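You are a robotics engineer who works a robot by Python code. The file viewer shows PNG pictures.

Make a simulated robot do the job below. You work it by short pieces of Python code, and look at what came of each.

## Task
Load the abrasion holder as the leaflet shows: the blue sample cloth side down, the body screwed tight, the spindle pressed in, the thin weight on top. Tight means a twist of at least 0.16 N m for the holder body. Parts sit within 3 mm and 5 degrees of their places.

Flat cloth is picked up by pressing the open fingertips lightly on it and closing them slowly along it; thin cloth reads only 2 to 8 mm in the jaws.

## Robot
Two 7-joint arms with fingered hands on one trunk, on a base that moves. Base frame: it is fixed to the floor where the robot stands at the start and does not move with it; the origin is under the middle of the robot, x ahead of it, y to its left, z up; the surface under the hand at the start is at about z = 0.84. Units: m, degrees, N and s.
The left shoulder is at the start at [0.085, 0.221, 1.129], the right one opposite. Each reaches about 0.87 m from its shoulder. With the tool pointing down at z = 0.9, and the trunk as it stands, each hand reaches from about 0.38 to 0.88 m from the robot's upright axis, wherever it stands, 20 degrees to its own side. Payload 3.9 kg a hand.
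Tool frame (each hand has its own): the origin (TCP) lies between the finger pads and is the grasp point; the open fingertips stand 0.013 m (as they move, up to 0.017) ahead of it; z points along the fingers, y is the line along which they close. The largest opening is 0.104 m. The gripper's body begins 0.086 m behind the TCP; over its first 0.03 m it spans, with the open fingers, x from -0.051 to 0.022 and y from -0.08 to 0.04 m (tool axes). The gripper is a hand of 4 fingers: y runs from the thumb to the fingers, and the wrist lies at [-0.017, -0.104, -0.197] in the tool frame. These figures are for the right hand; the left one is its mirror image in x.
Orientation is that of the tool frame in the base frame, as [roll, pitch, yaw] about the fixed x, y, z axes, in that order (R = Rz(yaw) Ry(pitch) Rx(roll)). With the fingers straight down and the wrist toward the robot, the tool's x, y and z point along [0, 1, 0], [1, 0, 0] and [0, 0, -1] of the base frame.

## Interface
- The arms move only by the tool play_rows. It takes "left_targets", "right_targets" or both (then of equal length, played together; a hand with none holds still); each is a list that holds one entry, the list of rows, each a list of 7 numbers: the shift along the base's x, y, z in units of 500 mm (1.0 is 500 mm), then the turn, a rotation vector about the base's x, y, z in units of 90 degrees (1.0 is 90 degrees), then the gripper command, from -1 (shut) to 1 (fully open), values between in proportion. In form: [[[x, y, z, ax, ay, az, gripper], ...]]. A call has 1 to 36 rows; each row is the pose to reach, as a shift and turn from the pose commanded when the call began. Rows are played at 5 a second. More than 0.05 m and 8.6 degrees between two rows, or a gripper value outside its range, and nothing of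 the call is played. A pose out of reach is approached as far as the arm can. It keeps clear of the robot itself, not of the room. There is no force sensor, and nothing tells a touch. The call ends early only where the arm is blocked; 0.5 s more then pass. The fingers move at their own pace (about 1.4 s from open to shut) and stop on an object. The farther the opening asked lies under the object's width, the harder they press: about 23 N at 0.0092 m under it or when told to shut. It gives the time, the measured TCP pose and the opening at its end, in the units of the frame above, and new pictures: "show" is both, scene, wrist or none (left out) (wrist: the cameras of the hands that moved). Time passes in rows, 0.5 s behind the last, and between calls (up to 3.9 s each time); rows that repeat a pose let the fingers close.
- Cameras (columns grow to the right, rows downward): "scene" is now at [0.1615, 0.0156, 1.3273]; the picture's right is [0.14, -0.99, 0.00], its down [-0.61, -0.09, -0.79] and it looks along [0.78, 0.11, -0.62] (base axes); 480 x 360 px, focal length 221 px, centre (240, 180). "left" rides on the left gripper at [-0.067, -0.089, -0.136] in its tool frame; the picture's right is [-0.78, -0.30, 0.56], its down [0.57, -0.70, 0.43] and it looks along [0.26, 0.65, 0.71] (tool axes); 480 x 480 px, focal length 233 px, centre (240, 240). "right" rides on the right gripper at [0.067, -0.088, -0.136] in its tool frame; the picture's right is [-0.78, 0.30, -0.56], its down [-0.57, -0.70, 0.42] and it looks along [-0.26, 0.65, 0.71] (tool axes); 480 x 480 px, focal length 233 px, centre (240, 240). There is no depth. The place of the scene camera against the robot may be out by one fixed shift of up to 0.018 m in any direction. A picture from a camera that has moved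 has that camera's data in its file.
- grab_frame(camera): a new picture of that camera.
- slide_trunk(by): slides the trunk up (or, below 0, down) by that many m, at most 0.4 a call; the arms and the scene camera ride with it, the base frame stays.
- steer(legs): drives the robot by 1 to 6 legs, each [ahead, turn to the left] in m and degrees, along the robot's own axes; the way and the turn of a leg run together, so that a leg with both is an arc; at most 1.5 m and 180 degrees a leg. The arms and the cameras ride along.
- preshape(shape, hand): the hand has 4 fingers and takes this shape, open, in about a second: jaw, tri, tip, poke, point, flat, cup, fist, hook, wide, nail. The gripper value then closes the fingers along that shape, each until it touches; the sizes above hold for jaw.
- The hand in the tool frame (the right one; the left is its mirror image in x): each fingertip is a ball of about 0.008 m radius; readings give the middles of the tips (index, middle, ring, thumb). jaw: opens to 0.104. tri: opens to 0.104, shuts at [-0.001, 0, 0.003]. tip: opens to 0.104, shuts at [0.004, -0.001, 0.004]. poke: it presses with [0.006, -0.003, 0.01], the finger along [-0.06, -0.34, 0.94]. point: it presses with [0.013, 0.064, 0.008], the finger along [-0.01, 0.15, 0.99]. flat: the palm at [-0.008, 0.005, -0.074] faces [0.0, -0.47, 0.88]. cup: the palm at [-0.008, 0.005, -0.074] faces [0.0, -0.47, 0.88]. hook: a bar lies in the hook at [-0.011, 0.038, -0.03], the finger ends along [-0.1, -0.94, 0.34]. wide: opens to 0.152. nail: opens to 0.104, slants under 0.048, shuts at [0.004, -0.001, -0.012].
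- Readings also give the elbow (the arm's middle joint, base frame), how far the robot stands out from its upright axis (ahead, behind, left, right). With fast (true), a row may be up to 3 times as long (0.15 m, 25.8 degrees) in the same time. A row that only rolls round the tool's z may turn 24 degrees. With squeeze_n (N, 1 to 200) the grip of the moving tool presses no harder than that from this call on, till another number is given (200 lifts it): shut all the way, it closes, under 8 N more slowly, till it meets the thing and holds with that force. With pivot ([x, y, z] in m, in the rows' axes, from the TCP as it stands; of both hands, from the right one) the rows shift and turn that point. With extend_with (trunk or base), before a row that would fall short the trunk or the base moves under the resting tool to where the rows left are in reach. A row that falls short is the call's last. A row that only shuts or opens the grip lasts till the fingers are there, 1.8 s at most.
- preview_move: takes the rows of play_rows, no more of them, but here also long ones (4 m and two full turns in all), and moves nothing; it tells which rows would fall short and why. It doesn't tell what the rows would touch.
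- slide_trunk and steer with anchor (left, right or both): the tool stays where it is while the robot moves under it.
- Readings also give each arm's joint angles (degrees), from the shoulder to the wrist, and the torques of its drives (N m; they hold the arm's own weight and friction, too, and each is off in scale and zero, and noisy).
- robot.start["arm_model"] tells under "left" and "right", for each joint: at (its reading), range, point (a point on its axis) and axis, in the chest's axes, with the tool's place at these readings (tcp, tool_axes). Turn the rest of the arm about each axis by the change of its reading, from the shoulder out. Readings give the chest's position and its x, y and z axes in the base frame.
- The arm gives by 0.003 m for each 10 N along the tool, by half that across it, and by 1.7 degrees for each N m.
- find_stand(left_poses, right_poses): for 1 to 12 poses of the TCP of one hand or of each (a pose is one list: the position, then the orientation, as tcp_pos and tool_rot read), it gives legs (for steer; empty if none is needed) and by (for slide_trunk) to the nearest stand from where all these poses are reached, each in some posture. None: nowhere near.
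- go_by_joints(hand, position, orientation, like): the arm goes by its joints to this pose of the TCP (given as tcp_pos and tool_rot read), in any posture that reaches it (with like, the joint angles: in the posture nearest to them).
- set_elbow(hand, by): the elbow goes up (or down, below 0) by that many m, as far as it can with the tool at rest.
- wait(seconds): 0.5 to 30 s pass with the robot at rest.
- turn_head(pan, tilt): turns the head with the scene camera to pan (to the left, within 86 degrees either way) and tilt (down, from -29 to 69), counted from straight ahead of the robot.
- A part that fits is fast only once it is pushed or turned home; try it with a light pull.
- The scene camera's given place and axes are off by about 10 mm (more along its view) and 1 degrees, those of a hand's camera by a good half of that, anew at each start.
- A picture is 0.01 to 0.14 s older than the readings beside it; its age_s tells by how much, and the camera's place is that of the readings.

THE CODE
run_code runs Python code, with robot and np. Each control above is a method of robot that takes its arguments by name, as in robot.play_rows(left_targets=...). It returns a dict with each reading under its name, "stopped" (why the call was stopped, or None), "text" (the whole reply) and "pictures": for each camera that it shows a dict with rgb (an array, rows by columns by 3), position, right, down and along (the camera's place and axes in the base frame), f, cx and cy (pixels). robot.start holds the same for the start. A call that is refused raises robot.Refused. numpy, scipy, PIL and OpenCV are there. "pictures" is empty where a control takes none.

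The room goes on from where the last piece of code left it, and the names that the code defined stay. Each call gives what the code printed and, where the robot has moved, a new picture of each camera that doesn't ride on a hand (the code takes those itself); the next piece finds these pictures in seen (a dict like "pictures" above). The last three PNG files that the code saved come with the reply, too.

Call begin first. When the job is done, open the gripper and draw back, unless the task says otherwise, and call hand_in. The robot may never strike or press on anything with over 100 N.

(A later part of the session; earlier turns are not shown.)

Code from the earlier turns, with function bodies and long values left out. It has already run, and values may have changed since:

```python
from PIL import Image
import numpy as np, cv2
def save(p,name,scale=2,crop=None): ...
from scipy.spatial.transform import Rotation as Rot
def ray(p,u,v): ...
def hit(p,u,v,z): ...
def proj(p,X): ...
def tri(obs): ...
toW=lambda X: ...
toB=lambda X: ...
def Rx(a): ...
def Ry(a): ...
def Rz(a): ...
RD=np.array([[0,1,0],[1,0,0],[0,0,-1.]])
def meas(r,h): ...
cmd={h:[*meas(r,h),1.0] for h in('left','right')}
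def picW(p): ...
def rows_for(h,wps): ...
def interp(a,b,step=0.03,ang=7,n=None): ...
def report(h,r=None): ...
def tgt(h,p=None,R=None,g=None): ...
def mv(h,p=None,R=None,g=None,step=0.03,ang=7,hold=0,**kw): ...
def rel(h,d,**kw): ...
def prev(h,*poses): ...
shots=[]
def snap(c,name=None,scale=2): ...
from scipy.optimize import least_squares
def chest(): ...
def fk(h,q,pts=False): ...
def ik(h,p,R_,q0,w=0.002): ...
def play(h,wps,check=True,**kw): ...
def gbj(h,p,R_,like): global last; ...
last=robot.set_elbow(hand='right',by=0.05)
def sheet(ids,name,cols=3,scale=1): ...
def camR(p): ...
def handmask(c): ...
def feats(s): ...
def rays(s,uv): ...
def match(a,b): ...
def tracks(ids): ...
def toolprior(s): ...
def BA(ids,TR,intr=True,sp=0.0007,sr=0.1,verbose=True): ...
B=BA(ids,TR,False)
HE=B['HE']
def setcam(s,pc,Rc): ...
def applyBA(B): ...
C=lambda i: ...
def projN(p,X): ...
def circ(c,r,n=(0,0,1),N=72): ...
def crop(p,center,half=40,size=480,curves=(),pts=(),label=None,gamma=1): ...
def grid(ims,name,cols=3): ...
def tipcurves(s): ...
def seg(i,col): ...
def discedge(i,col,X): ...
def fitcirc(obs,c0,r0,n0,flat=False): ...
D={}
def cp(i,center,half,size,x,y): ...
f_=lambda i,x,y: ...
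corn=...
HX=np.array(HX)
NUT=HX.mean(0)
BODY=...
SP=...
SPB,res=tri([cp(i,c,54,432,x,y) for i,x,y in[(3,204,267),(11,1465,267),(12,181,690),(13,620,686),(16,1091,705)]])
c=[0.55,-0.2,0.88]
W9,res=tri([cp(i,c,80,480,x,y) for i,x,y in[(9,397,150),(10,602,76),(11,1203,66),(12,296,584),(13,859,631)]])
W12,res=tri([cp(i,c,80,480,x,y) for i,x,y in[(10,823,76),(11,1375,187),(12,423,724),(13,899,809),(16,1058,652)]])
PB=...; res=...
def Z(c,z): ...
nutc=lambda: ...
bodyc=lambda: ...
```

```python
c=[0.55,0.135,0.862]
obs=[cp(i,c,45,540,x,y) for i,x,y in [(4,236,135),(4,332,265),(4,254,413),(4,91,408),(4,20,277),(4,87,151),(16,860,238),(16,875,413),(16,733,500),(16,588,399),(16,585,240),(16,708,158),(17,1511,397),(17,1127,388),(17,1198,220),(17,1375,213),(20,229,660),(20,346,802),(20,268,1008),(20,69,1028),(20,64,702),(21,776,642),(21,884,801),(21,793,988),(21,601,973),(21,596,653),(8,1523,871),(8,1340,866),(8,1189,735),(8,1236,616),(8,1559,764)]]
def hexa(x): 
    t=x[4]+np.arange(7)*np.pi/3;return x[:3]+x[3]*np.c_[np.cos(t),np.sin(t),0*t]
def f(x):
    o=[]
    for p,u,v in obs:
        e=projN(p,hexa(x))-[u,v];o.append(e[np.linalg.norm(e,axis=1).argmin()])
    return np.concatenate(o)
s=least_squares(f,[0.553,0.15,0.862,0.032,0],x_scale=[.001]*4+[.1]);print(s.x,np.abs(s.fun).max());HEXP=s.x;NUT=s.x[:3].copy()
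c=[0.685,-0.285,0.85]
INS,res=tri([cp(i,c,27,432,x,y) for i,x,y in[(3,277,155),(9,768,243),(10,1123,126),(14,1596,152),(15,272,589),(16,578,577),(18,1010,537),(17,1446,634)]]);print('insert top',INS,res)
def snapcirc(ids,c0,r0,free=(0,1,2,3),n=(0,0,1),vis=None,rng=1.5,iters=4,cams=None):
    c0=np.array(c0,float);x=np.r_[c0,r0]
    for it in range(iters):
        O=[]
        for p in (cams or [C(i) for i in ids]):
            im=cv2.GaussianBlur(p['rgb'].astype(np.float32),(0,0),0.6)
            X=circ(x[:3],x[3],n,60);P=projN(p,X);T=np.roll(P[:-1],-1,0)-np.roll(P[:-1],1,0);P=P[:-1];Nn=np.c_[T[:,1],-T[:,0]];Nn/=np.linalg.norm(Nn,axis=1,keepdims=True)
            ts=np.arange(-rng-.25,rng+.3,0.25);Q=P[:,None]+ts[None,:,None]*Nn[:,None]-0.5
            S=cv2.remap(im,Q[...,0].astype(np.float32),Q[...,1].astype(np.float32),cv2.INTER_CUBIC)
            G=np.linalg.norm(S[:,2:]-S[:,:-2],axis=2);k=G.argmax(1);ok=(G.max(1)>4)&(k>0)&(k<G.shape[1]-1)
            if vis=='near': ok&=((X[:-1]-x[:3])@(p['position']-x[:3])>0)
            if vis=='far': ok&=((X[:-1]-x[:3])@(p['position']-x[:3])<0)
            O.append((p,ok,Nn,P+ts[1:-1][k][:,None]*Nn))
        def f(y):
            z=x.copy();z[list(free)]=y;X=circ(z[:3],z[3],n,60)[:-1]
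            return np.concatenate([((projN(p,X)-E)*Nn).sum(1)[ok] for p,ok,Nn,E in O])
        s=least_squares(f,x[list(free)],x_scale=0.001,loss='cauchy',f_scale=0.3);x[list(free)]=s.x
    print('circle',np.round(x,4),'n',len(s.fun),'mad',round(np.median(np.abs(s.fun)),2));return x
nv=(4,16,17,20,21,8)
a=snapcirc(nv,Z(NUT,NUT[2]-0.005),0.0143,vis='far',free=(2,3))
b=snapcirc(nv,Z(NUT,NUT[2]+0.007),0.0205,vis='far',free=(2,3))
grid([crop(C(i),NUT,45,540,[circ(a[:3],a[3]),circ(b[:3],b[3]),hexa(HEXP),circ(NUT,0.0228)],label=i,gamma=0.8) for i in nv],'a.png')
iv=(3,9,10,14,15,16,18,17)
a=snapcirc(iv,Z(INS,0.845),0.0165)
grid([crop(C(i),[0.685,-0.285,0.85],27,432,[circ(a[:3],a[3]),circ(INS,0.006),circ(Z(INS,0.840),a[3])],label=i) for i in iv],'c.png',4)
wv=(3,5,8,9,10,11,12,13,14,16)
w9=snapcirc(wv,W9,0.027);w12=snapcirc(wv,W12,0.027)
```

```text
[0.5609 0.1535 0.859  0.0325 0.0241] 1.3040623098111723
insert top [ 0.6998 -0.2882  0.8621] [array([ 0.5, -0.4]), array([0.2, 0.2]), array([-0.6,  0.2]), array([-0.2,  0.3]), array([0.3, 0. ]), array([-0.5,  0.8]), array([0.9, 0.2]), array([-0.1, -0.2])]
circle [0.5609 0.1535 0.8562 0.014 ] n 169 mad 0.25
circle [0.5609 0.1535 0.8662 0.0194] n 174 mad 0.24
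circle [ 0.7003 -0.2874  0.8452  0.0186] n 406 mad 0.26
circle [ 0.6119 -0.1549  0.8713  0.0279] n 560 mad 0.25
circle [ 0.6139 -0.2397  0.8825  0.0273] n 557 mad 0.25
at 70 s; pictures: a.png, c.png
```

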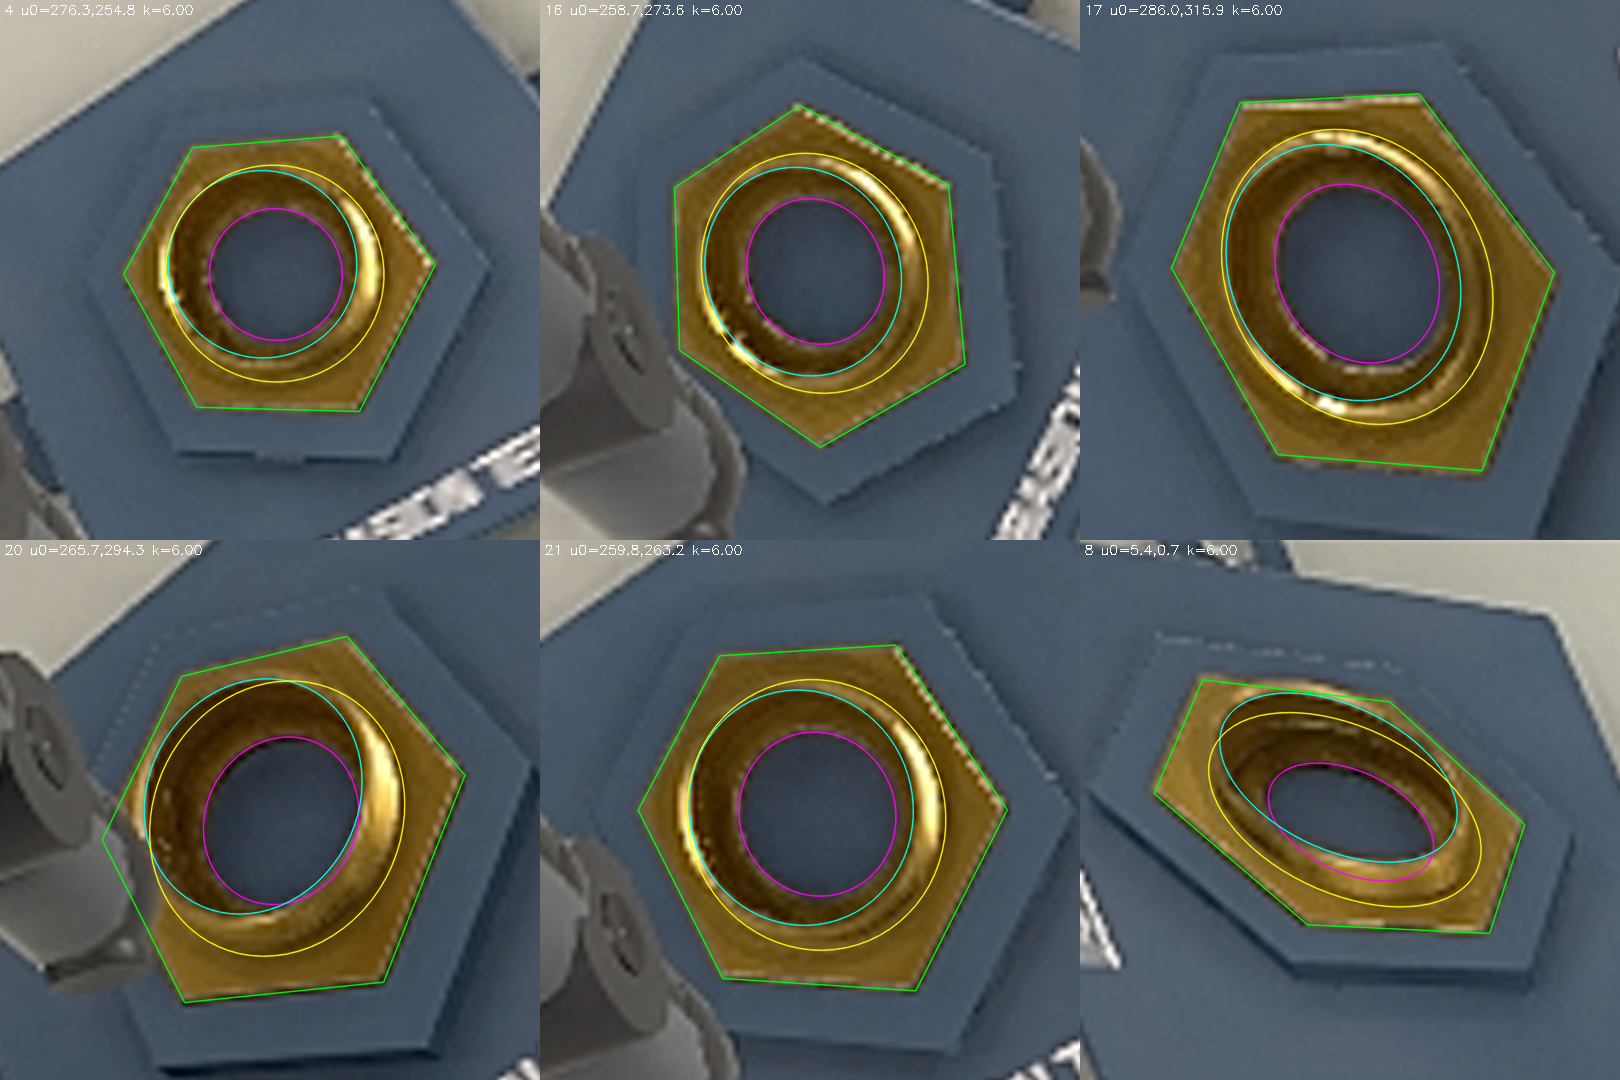

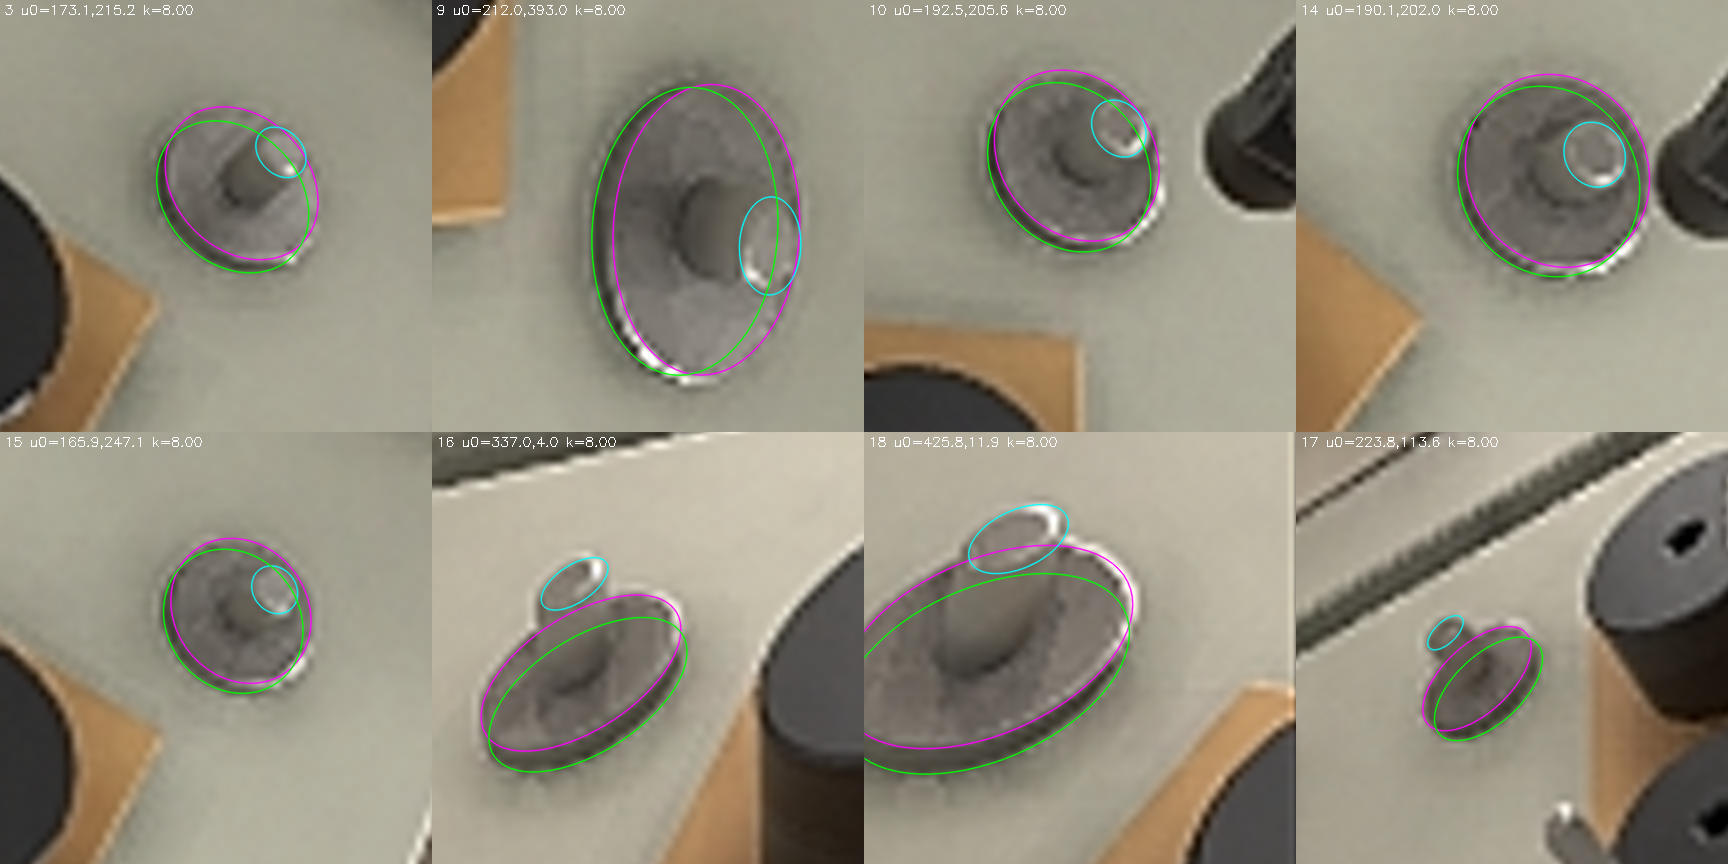

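```python
INS=np.array([0.7001,-0.2877,0.862]);W9=np.array([0.612,-0.155,0.8713])
def shape(h,s):
    global last
    last=robot.preshape(shape=s,hand=h);cmd[h][2]=1.0
def grip(h,g,n=2,**kw):
    r=play(h,[tgt(h,g=g)]*n,check=False,quiet=True,**kw);print('g',round(g,3),'open',r[h+'_opening'],r[h+'_fingertips']);return r
def snap(c,name=None,scale=2,_s=snap):
    s=_s(c,name,scale)
    if c!='scene':
        pt,Rt=toolprior(s);s['tool']=(pt,Rt);setcam(s,pt+Rt@HE[c][0],Rt@HE[c][1])
    else: s['c']=s
    return s
mv('left',[0.56,0.17,1.08],Rz(-70)@Ry(-15)@RD)
mv('right',[0.54,-0.10,1.06],Rz(20)@RD)
ims=[]
for sh in('tip','tri','nail'):
    shape('right',sh);print(sh,last['right_opening'],last['right_fingertips'])
    for g in(0.2,0,-0.27,-0.55,-0.8):
        grip('right',g)
        if g==-0.27:
            a=snap('right');b=snap('left');ims+=[a['rgb'],crop(b['c'],cmd['right'][0],80,480)]
    grip('right',1)
grid(ims[::2]+ims[1::2],'a.png',3)
```

```text
left t 72.5 pos [0.5597 0.1679 1.0784] err mm [-0.3 -2.1 -1.6] deg [-0.38 -0.14 -0.1 ] open 0.1033 q [48.7, 72.5, -20.6, 108.6, 114.5, -69.0, -25.9] 
right t 74.3 pos [ 0.541  -0.0991  1.0587] err mm [ 1.   0.9 -1.3] deg [-0.03  0.09 -0.3 ] open 0.1037 q [64.8, 65.9, -42.2, 127.0, 69.2, -83.4, 52.4] 
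tip 0.098 [[0.0121, 0.0579, 0.0031], [-0.0102, -0.0025, -0.0435], [-0.0306, -0.0075, -0.0484], [-0.0001, -0.0602, 0.0015]]
g 0.2 open 0.0624 [[0.0104, 0.0378, 0.0051], [-0.0111, -0.0034, -0.0461], [-0.0304, -0.0064, -0.0546], [-0.0004, -0.0403, 0.0023]]
g 0 open 0.0509 [[0.0102, 0.0324, 0.0049], [-0.0111, -0.0034, -0.0461], [-0.0304, -0.0064, -0.0546], [0.0003, -0.0342, 0.0026]]
g -0.27 open 0.0357 [[0.0091, 0.0252, 0.0045], [-0.0114, -0.0039, -0.0454], [-0.0304, -0.0064, -0.0546], [0.0003, -0.0269, 0.0029]]
shot 22 right
shot 23 left
g -0.55 open 0.022 [[0.0083, 0.0178, 0.004], [-0.0115, -0.0044, -0.0451], [-0.0304, -0.0064, -0.0546], [0.0002, -0.0213, 0.0033]]
g -0.8 open 0.0091 [[0.007, 0.0118, 0.0034], [-0.0116, -0.0045, -0.046], [-0.0304, -0.0064, -0.0546], [0.0007, -0.0136, 0.0028]]
g 1 open 0.0953 [[0.0121, 0.0568, 0.0037], [-0.0107, -0.0041, -0.0449], [-0.0304, -0.0064, -0.0546], [-0.0003, -0.0597, 0.0021]]
tri 0.0933 [[0.0113, 0.0535, 0.0043], [-0.0111, 0.0535, 0.0039], [-0.0304, -0.0064, -0.0546], [-0.0003, -0.0597, 0.0021]]
g 0.2 open 0.0634 [[0.0108, 0.0427, 0.0041], [-0.0107, 0.0396, 0.004], [-0.0304, -0.0064, -0.0546], [0.0006, -0.039, 0.003]]
g 0 open 0.0523 [[0.0109, 0.0339, 0.0041], [-0.0114, 0.0334, 0.0041], [-0.0304, -0.0064, -0.0546], [-0.0004, -0.0352, 0.0028]]
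g -0.27 open 0.0381 [[0.0088, 0.0257, 0.0037], [-0.0111, 0.0269, 0.004], [-0.0304, -0.0064, -0.0546], [0.0004, -0.028, 0.0028]]
shot 24 right
shot 25 left
g -0.55 open 0.0214 [[0.0079, 0.0192, 0.0052], [-0.0109, 0.0196, 0.0042], [-0.0304, -0.0064, -0.0546], [0.0004, -0.0217, 0.0028]]
g -0.8 open 0.0099 [[0.008, 0.0134, 0.0045], [-0.0106, 0.0127, 0.004], [-0.0304, -0.0064, -0.0546], [-0.0005, -0.0143, 0.0029]]
g 1 open 0.1014 [[0.0117, 0.0587, 0.0026], [-0.0107, 0.0603, 0.0042], [-0.0304, -0.0064, -0.0546], [-0.0003, -0.0586, 0.0015]]
nail 0.0978 [[0.0118, 0.0576, 0.0033], [-0.0109, -0.0042, -0.0441], [-0.0304, -0.0064, -0.0546], [-0.0003, -0.0586, 0.0015]]
g 0.2 open 0.0624 [[0.0096, 0.0374, -0.0026], [-0.0104, -0.0035, -0.046], [-0.0304, -0.0064, -0.0546], [-0.0005, -0.0387, -0.0032]]
g 0 open 0.0529 [[0.0098, 0.0291, -0.0093], [-0.0106, -0.0042, -0.0476], [-0.0303, -0.0074, -0.056], [0.0015, -0.0297, -0.0099]]
g -0.27 open 0.0387 [[0.0108, 0.0249, -0.0119], [-0.0104, -0.003, -0.0458], [-0.0295, -0.007, -0.0545], [0.0009, -0.0284, -0.0127]]
shot 26 right
shot 27 left
g -0.55 open 0.0228 [[0.0092, 0.0173, -0.0114], [-0.0104, -0.003, -0.0458], [-0.0295, -0.007, -0.0545], [0.0013, -0.021, -0.0125]]
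g -0.8 open 0.0108 [[0.0075, 0.012, -0.0121], [-0.0104, -0.003, -0.0458], [-0.0295, -0.007, -0.0545], [0.0012, -0.0139, -0.0133]]
g 1 open 0.0946 [[0.0116, 0.0582, 0.003], [-0.0104, -0.003, -0.0458], [-0.0295, -0.007, -0.0545], [0.001, -0.0596, 0.0012]]
at 104 s; pictures: scene, a.png
```

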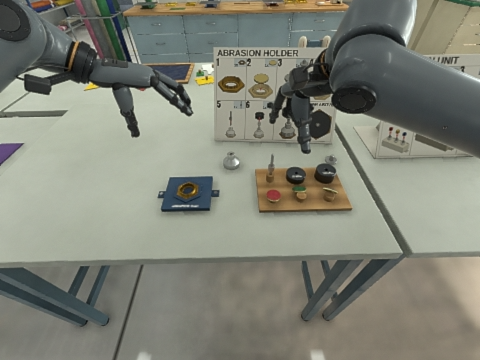

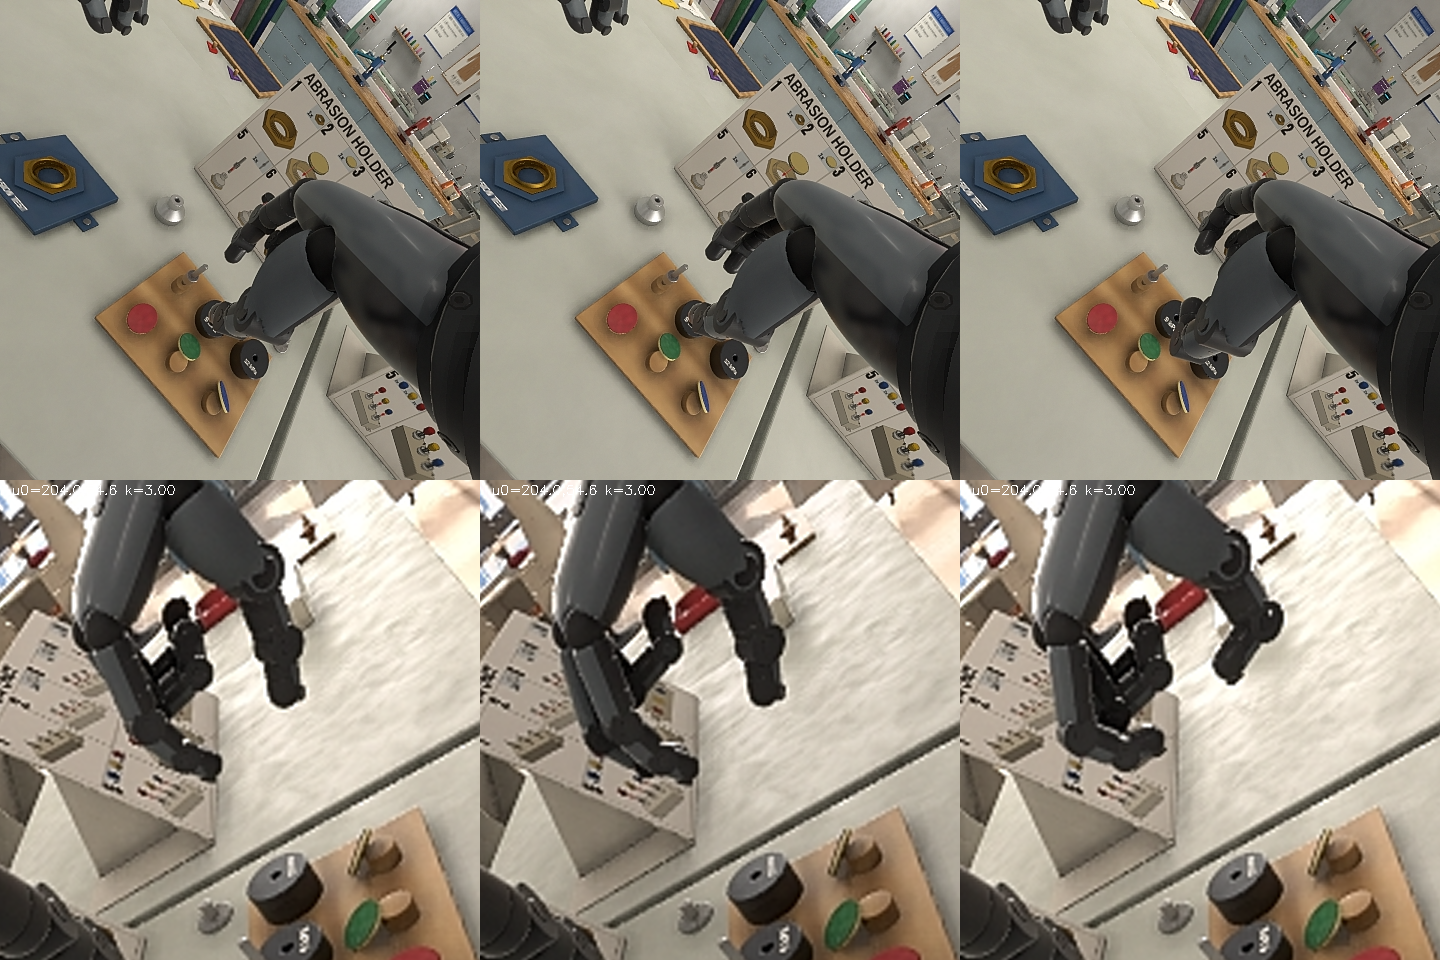

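```python
def frame(y,z):
    y=np.array(y,float);y/=np.linalg.norm(y);z=np.array(z,float);z=z-y*(z@y);z/=np.linalg.norm(z);return np.array([np.cross(y,z),y,z]).T
def gO(o): return o/0.052-1
nB=D['blue'][2]
bv=(3,6,8,9,10,12,13,14,15,22,24)
a1=snapcirc(bv[:-2],D['blue'][0],0.0185,n=nB)
a2=snapcirc(bv[:-2],D['blue'][0]-0.004*nB,0.019,n=nB,rng=1.0)
print((a1[:3]-a2[:3])@nB)
DC=D['blue'][0]-0.002*nB
grid([crop(C(i),DC,30,480,[circ(DC+0.002*nB,0.019,nB),circ(DC-0.002*nB,0.019,nB)],label=i) for i in(9,10,11,12,13,14)],'a.png')
aB=np.cross([0,0,1],nB);aB/=np.linalg.norm(aB);fB=np.cross(aB,[0,0,1]);print(aB,fB,DC)
PCt=np.array([0.0048,-0.0009,0.0037]);Gt=frame([0.009,0.0542,0.0017],[0,0,1])
def Rgrasp(az,tilt):  # pinch line at azimuth az; tilt>0: index side down (right hand)
    y=np.array([np.cos(np.radians(az)),np.sin(np.radians(az)),0]);f=np.cross(y,[0,0,1])
    return frame(y,f*np.sin(np.radians(tilt))-np.array([0,0,1])*np.cos(np.radians(tilt)))@Gt.T
azB=np.degrees(np.arctan2(aB[1],aB[0]))
Rp=Rgrasp(azB,50);pp=DC-Rp@PCt;print(azB,Rp,pp)
Rd=Rgrasp(-35,-42);pd=np.array([0.54,0.025,0.855])-Rd@PCt
prev('right',(pp+[0,0,0.1],Rp),(pp,Rp),(pp+[0,0,0.1],Rp),([0.52,-0.1,1.0],Rgrasp(20,0)),(pd+[0,0,0.08],Rd),(pd,Rd))
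q,e=ik('right',pp,Rp,np.array(last['right_joint angles']));print(q,e,fk('right',q,True)[2])
q,e=ik('right',pd,Rd,np.array(last['right_joint angles']));print(q,e,fk('right',q,True)[2])
```

```text
circle [ 0.5483 -0.2373  0.8688  0.0193] n 536 mad 0.25
circle [ 0.5458 -0.2362  0.8661  0.0191] n 333 mad 0.25
0.0038557424524618923
[ 0.4373  0.8993 -0.    ] [ 0.8993 -0.4373  0.    ] [ 0.5467 -0.2368  0.8676]
64.07088648521201 [[-0.5022  0.5048  0.7021]
 [ 0.4262  0.8509 -0.307 ]
 [-0.7524  0.1451 -0.6425]] [ 0.547  -0.2369  0.8737]
every row is in reach
right fingertips at the last pose, as now bent (base frame): [[0.709, 0.089, 0.855], [0.64, 0.123, 0.882], [0.62, 0.12, 0.875], [0.652, 0.193, 0.859]]
[ 10.8541  83.0948 -43.9517 129.2513 -12.874  -31.2967  32.4016] 0.003688602623875965 [array([ 0.0695, -0.1539,  1.1239]), array([ 0.0734, -0.2234,  1.1242]), array([ 0.0802, -0.3093,  1.1144]), array([ 0.1205, -0.506 ,  1.0751]), array([ 0.2024, -0.4472,  1.0236]), array([ 0.3647, -0.2727,  0.9975]), array([ 0.4122, -0.2579,  0.9741])]
[ 33.7879  32.4271 -63.7351 118.975   -3.9084 -87.2195 136.4753] 0.0023583381820629964 [array([ 0.0695, -0.1539,  1.1239]), array([ 0.081 , -0.2224,  1.1271]), array([ 0.1276, -0.2647,  1.0675]), array([ 0.2512, -0.3384,  0.9219]), array([ 0.2915, -0.2328,  0.9175]), array([ 0.371 , -0.0215,  0.9984]), array([ 0.4129, -0.0207,  0.963 ])]
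at 106 s; pictures: scene, a.png
```

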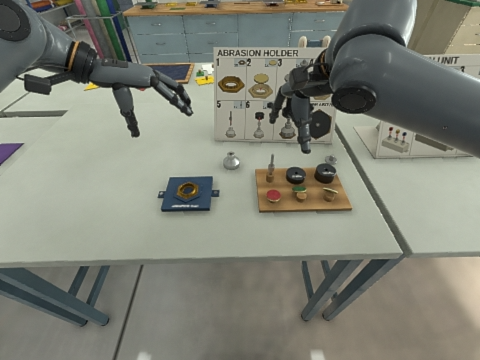

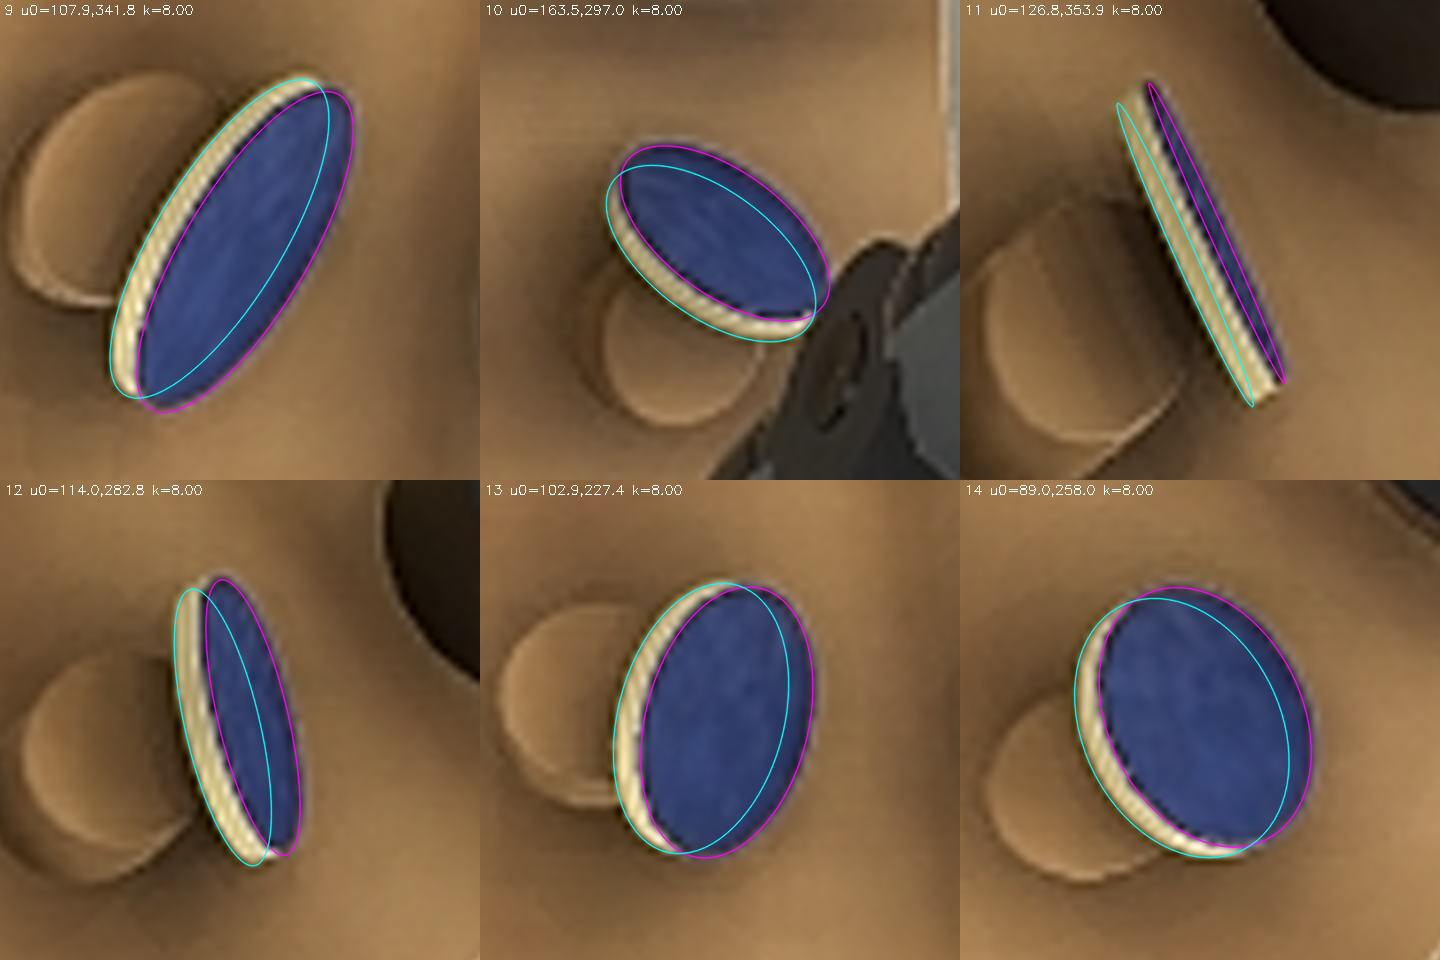

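```python
shape('right','tip')
mv('right',pp+[-0.02,0,0.12],Rp,g=gO(0.053))
mv('right',pp-0.03*Rp[:,2]+[0,0,0.008],Rp,step=0.02,hold=1)
print(last['right_fingertips'],toW(last['right_elbow']))
s=snap('right')
def disc(c,n): return [circ(c+0.002*n,0.019,n),circ(c-0.002*n,0.019,n)]
grid([s['rgb'],crop(s['c'],DC,70,480,disc(DC,nB)+tipcurves(s))],'a.png',2)
```

```text
right t 112.3 pos [ 0.5274 -0.2363  0.9942] err mm [0.4 0.7 0.5] deg [ 0.07  0.21 -0.07] open 0.0531 q [7.4, 2.5, -0.9, 143.7, 14.0, -86.3, -60.8] 
right t 114.7 pos [ 0.5271 -0.2255  0.9013] err mm [1.1 2.2 0.3] deg [ 0.07  0.21 -0.07] open 0.0531 q [-9.0, 13.1, -9.6, 139.4, 13.5, -62.9, -55.3] 
[[0.0098, 0.0323, 0.0044], [-0.0104, -0.003, -0.0458], [-0.0295, -0.007, -0.0545], [0.0001, -0.0362, 0.0035]] [ 0.0477 -0.2836  0.8401]
shot 28 right
at 115 s; pictures: scene, a.png
```

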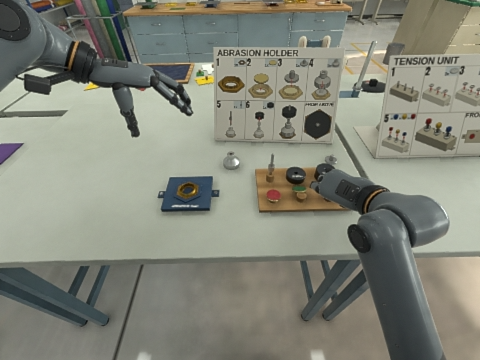

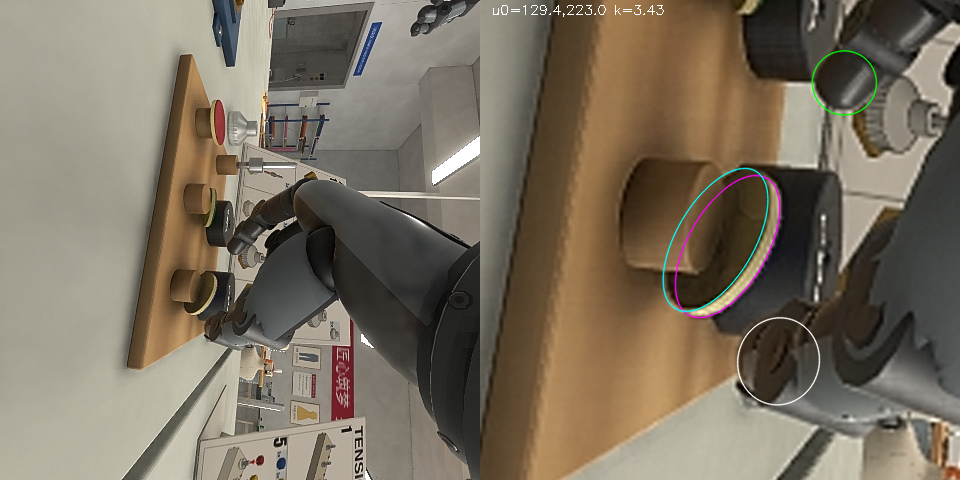

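```python
def inT(s,X): return s['tool'][1].T@(np.array(X)-s['tool'][0])
print('off',(s['tool'][0]-cmd['right'][0])*1000)
off=np.array([0.0006,0.0012,0.0])
mv('right',pp-off,Rp,step=0.008,hold=1)
s=snap('right');l=snap('left')
tp=np.array(last['right_fingertips']);print(tp,(tp[0]+tp[3])/2,inT(s,DC),(s['tool'][0]-cmd['right'][0])*1000)
grid([crop(s['c'],DC,70,640,disc(DC,nB)+tipcurves(s),gamma=0.7),crop(l['c'],DC,40,640,disc(DC,nB))],'a.png',2)
```

```text
off [1.2141 1.694  0.5351]
right t 116.0 pos [ 0.5464 -0.2374  0.8729] err mm [-0.   0.7 -0.8] deg [-0.05  0.17 -0.15] open 0.0531 q [-8.6, 13.9, -8.1, 133.5, 16.2, -57.6, -57.4] 
shot 29 right
shot 30 left
[[ 0.0098  0.0323  0.0044]
 [-0.0104 -0.003  -0.0458]
 [-0.0295 -0.007  -0.0545]
 [ 0.0001 -0.0362  0.0035]] [ 0.0049 -0.002   0.004 ] [0.0042 0.0001 0.0033] [ 0.1142  0.4478 -0.8308]
at 116 s; pictures: scene, a.png
```

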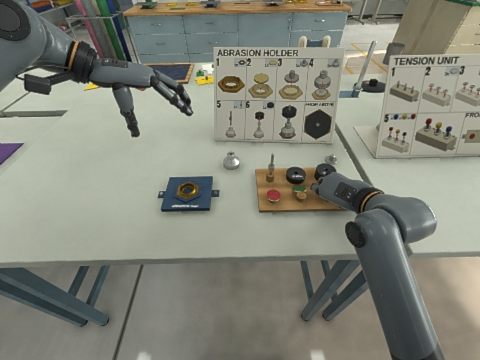

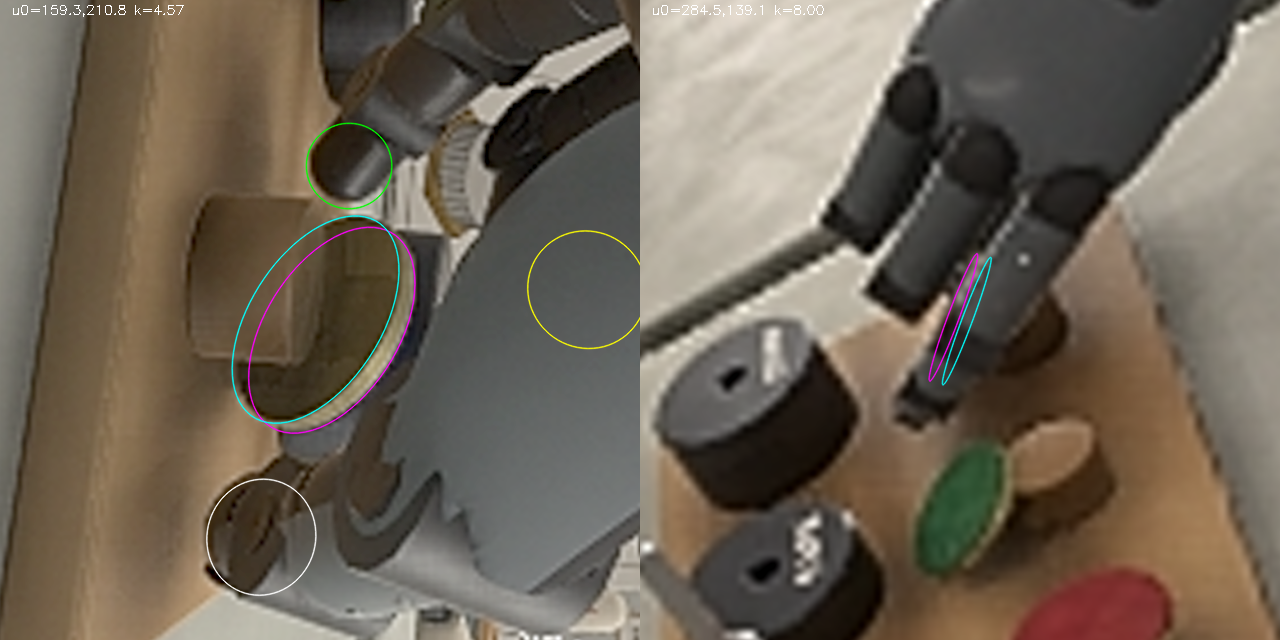

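```python
rel('right',Rp@np.array([-0.0004,0.0006,-0.0003]),quiet=True)
grip('right',gO(0.045))
grip('right',-1,n=3,squeeze_n=5)
report('right')
s=snap('right')
tp=np.array(last['right_fingertips']);print((tp[0]+tp[3])/2,inT(s,DC))
grid([crop(s['c'],DC,70,640,disc(DC,nB)+tipcurves(s),gamma=0.7),crop(s['c'],DC,70,640,gamma=0.7)],'a.png',2)
```

```text
g -0.135 open 0.0448 [[0.0098, 0.029, 0.0038], [-0.0104, -0.003, -0.0458], [-0.0295, -0.007, -0.0545], [0.0003, -0.0325, 0.0034]]
g -1 open 0.0012 [[0.0075, 0.0096, 0.004], [-0.0106, -0.0034, -0.0501], [-0.0299, -0.0069, -0.0567], [-0.0012, -0.0063, 0.003]]
right t 119.9 pos [ 0.5485 -0.2372  0.875 ] err mm [1.9 0.5 0.7] deg [ 0.05  0.09 -0.1 ] open 0.0012 q [-8.2, 13.3, -7.8, 133.7, 16.2, -58.3, -57.9] 
shot 31 right
[0.0032 0.0016 0.0035] [ 0.0061 -0.0015  0.0036]
at 120 s; pictures: scene, a.png
```

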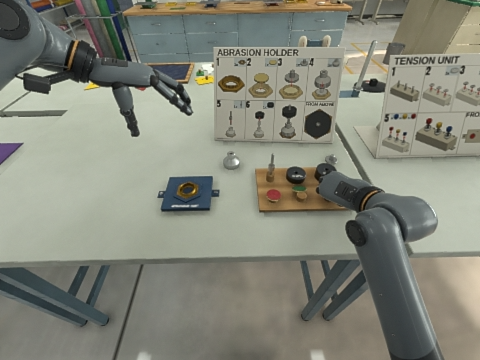

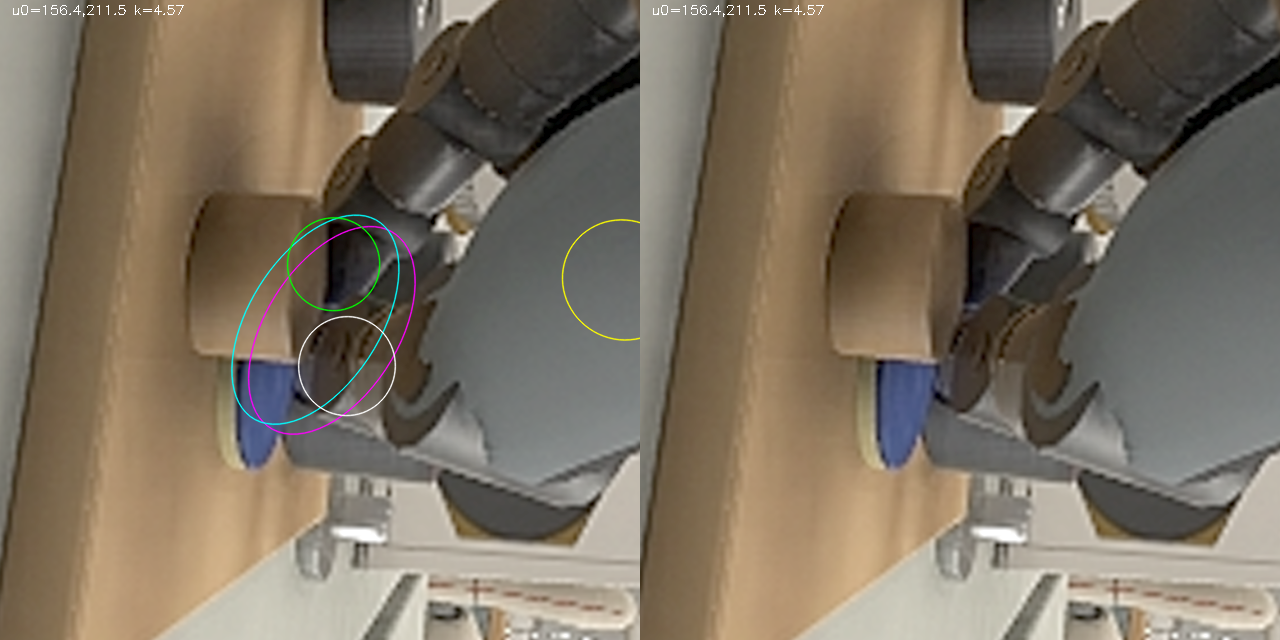

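```python
rel('right',[-0.005,0,0.03],step=0.01)
s1=snap('right')
mv('right',cmd['right'][0]+[0,0,0.05],g=gO(0.06))
mv('right',[0.575,-0.25,0.95],Rgrasp(60,0),hold=1)
s2=snap('right')
mv('right',[0.575,-0.27,0.95],Rgrasp(20,0),hold=1)
s3=snap('right')
X=[0.562,-0.25,0.856]
grid([crop(s['c'],X,80,480,label=s['id']) for s in(s1,s2,s3)],'a.png',3)
```

```text
right t 121.2 pos [ 0.5417 -0.2382  0.9052] err mm [-0.  -0.5  0.9] deg [ 0.02  0.25 -0.15] open 0.0002 q [-6.1, 14.5, -7.0, 137.2, 16.6, -63.5, -55.5] 
shot 32 right
right t 122.1 pos [ 0.5415 -0.2365  0.9546] err mm [-0.2  1.2  0.3] deg [ 0.02  0.25 -0.15] open 0.0563 q [0.5, 16.9, -4.7, 140.4, 18.7, -72.3, -51.5] 
right t 124.3 pos [ 0.5748 -0.2495  0.95  ] err mm [-0.2  0.5 -0. ] deg [-0.   -0.24  0.22] open 0.0589 q [30.1, 25.7, 8.0, 109.3, 55.3, -105.5, -24.1] 
shot 33 right
right t 125.8 pos [ 0.5747 -0.2689  0.95  ] err mm [-0.3  1.1 -0. ] deg [-0.1   0.03  0.02] open 0.0589 q [23.9, 26.7, 0.7, 119.1, 29.7, -99.8, 11.1] 
shot 34 right
at 126 s; pictures: scene, a.png
```

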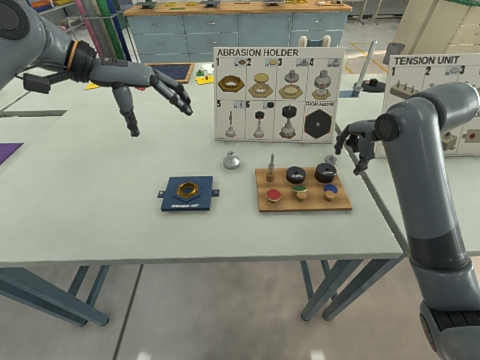

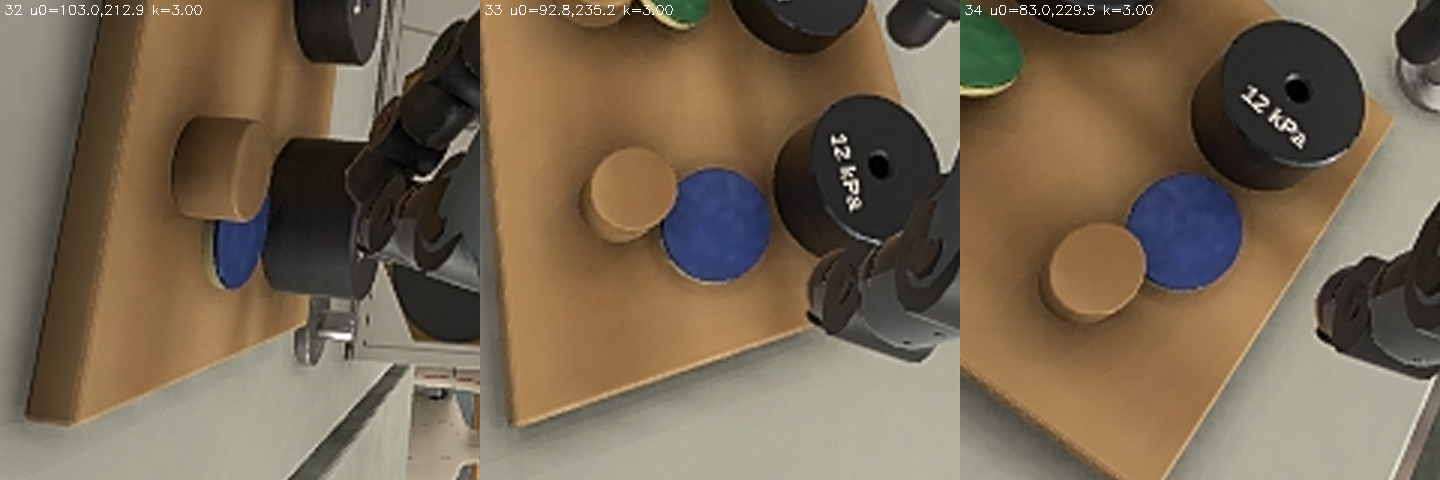

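```python
cams=[s['c'] for s in(s1,s2,s3)]
obs=[(C(i),discedge(i,'blue',[0.562,-0.25,0.856])) for i in(33,34)]
print(fitcirc(obs,[0.562,-0.25,0.856],0.019,np.array([0,0,1.]),flat=True))
a=snapcirc((32,33,34),fitcirc(obs,[0.562,-0.25,0.856],0.019,np.array([0,0,1.]),flat=True)[0],0.019)
DC=a[:3].copy()
pb=snapcirc((9,10,11,12,13,14,32,33,34),[0.531,-0.2315,0.867],0.013,rng=2)
w=snapcirc((33,34),w12[:3],0.0273)
# board corners
def pick(i,X): return projN(C(i),X)[0]
grid([crop(C(i),DC,80,480,[circ(DC,0.019),circ(pb[:3],pb[3]),circ(Z(pb,0.8515),pb[3]),circ(w12[:3],w12[3]),circ(Z(w12,0.8515),w12[3])],label=i) for i in(32,33,34)],'a.png',3)
print(np.linalg.norm((DC-pb[:3])[:2]),np.linalg.norm((DC-w12[:3])[:2]))
def campose(h,p,R_): return dict(position=p+R_@HE[h][0],**dict(zip(('right','down','along'),(R_@HE[h][1]).T)),f=233.2,cx=240,cy=240)
for RL in (Rz(-30)@Ry(-20)@RD,Rz(-20)@Ry(-35)@RD):
    cpz=campose('left',np.array([0.60,0.12,1.05]),RL);o,d=ray(cpz,380,230);print(o,d,o+0.17*d)
```

```text
(array([ 0.5617, -0.2449,  0.8575]), np.float64(0.017844996752983306), array([0., 0., 1.]), np.float64(0.2564782117984389))
circle [ 0.5617 -0.2445  0.8571  0.0189] n 141 mad 0.24
circle [ 0.533  -0.2317  0.8681  0.0128] n 440 mad 0.36
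circle [ 0.6113 -0.2393  0.8861  0.0267] n 106 mad 0.25
0.031409595792162015 0.05248905970853696
[0.448  0.1388 1.1479] [ 0.5218 -0.5182 -0.6776] [0.5367 0.0507 1.0327]
[0.4278 0.1192 1.108 ] [ 0.7459 -0.4714 -0.4705] [0.5546 0.039  1.0281]
at 126 s; pictures: a.png
```

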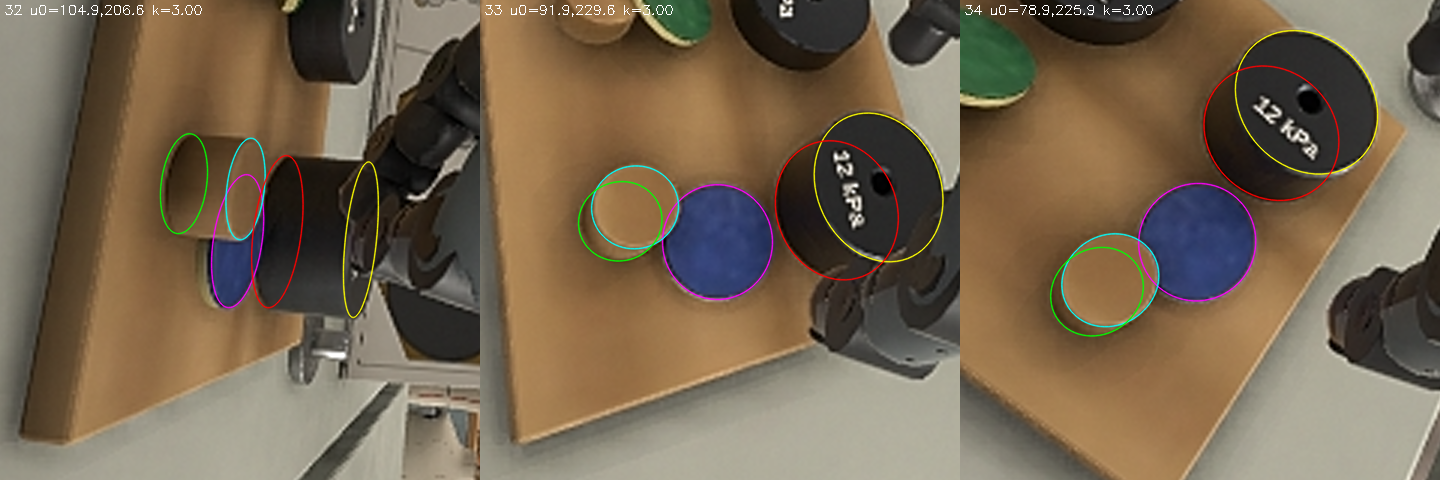

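```python
DC=np.array([0.5617,-0.2447,0.8568])
RL=Rz(-20)@Ry(-35)@RD;pL=np.array([0.60,0.14,1.08])
cpz=campose('left',pL,RL);o,d=ray(cpz,395,230);pR=o+0.165*d
zR=np.array([0.1,0.78,-0.62]);zR-=d*(zR@d);zR/=np.linalg.norm(zR);RR=np.array([-d,np.cross(zR,-d),zR]).T
print(pR,np.linalg.norm(pR-pL))
shape('left','tri')
mv('left',pL,RL,g=-0.8)
mv('right',[0.56,-0.22,1.06])
mv('right',pR+[0,-0.08,0],RR)
shape('right','nail');grip('right',gO(0.047))
mv('right',pR,RR,step=0.02,hold=1)
ims=[]
def side(label):
    a=snap('right');b=snap('left')
    ims.append(crop(b['c'],a['tool'][0]+a['tool'][1]@np.array([0,0,-0.012]),80,720,tipcurves(a)[::3]+[a['tool'][0]+np.array([[0.005,-0.04,0],[0.005,0.04,0]])@a['tool'][1].T],label=label,gamma=0.6))
side('nail47');grip('right',gO(0.036));side('nail36')
grid(ims,'a.png',2)
```

```text
[0.5457 0.057  1.0571] 0.10184808818590695
left t 128.8 pos [0.5999 0.14   1.0783] err mm [-0.1  0.  -1.7] deg [-0.09  0.03 -0.2 ] open 0.0126 q [34.4, 69.9, -28.6, 132.3, 29.4, -51.2, 55.4] 
right t 130.4 pos [ 0.5595 -0.2208  1.0602] err mm [-0.5 -0.8  0.2] deg [-0.12  0.13  0.12] open 0.0589 q [39.3, 36.5, -4.6, 122.6, 42.3, -110.8, 27.4] 
right t 132.6 pos [ 0.5459 -0.023   1.0579] err mm [0.3 0.  0.8] deg [0.04 0.23 0.15] open 0.0589 q [21.5, 16.6, -4.6, 126.6, 63.2, -65.4, 10.7] 
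g -0.096 open 0.0472 [[0.0096, 0.0303, -0.0113], [-0.0115, -0.0048, -0.0461], [-0.0299, -0.0076, -0.0537], [-0.0005, -0.0322, -0.0135]]
right t 136.7 pos [0.5444 0.0569 1.057 ] err mm [-1.3 -0.1 -0.1] deg [-0.19 -0.1   0.05] open 0.0468 q [25.6, 13.8, -17.6, 123.9, 50.3, -58.3, 18.1] 
shot 35 right
shot 36 left
g -0.308 open 0.0358 [[0.0088, 0.0249, -0.0117], [-0.0115, -0.0048, -0.0461], [-0.0299, -0.0076, -0.0537], [0.0014, -0.0264, -0.0131]]
shot 37 right
shot 38 left
at 138 s; pictures: scene, a.png
```

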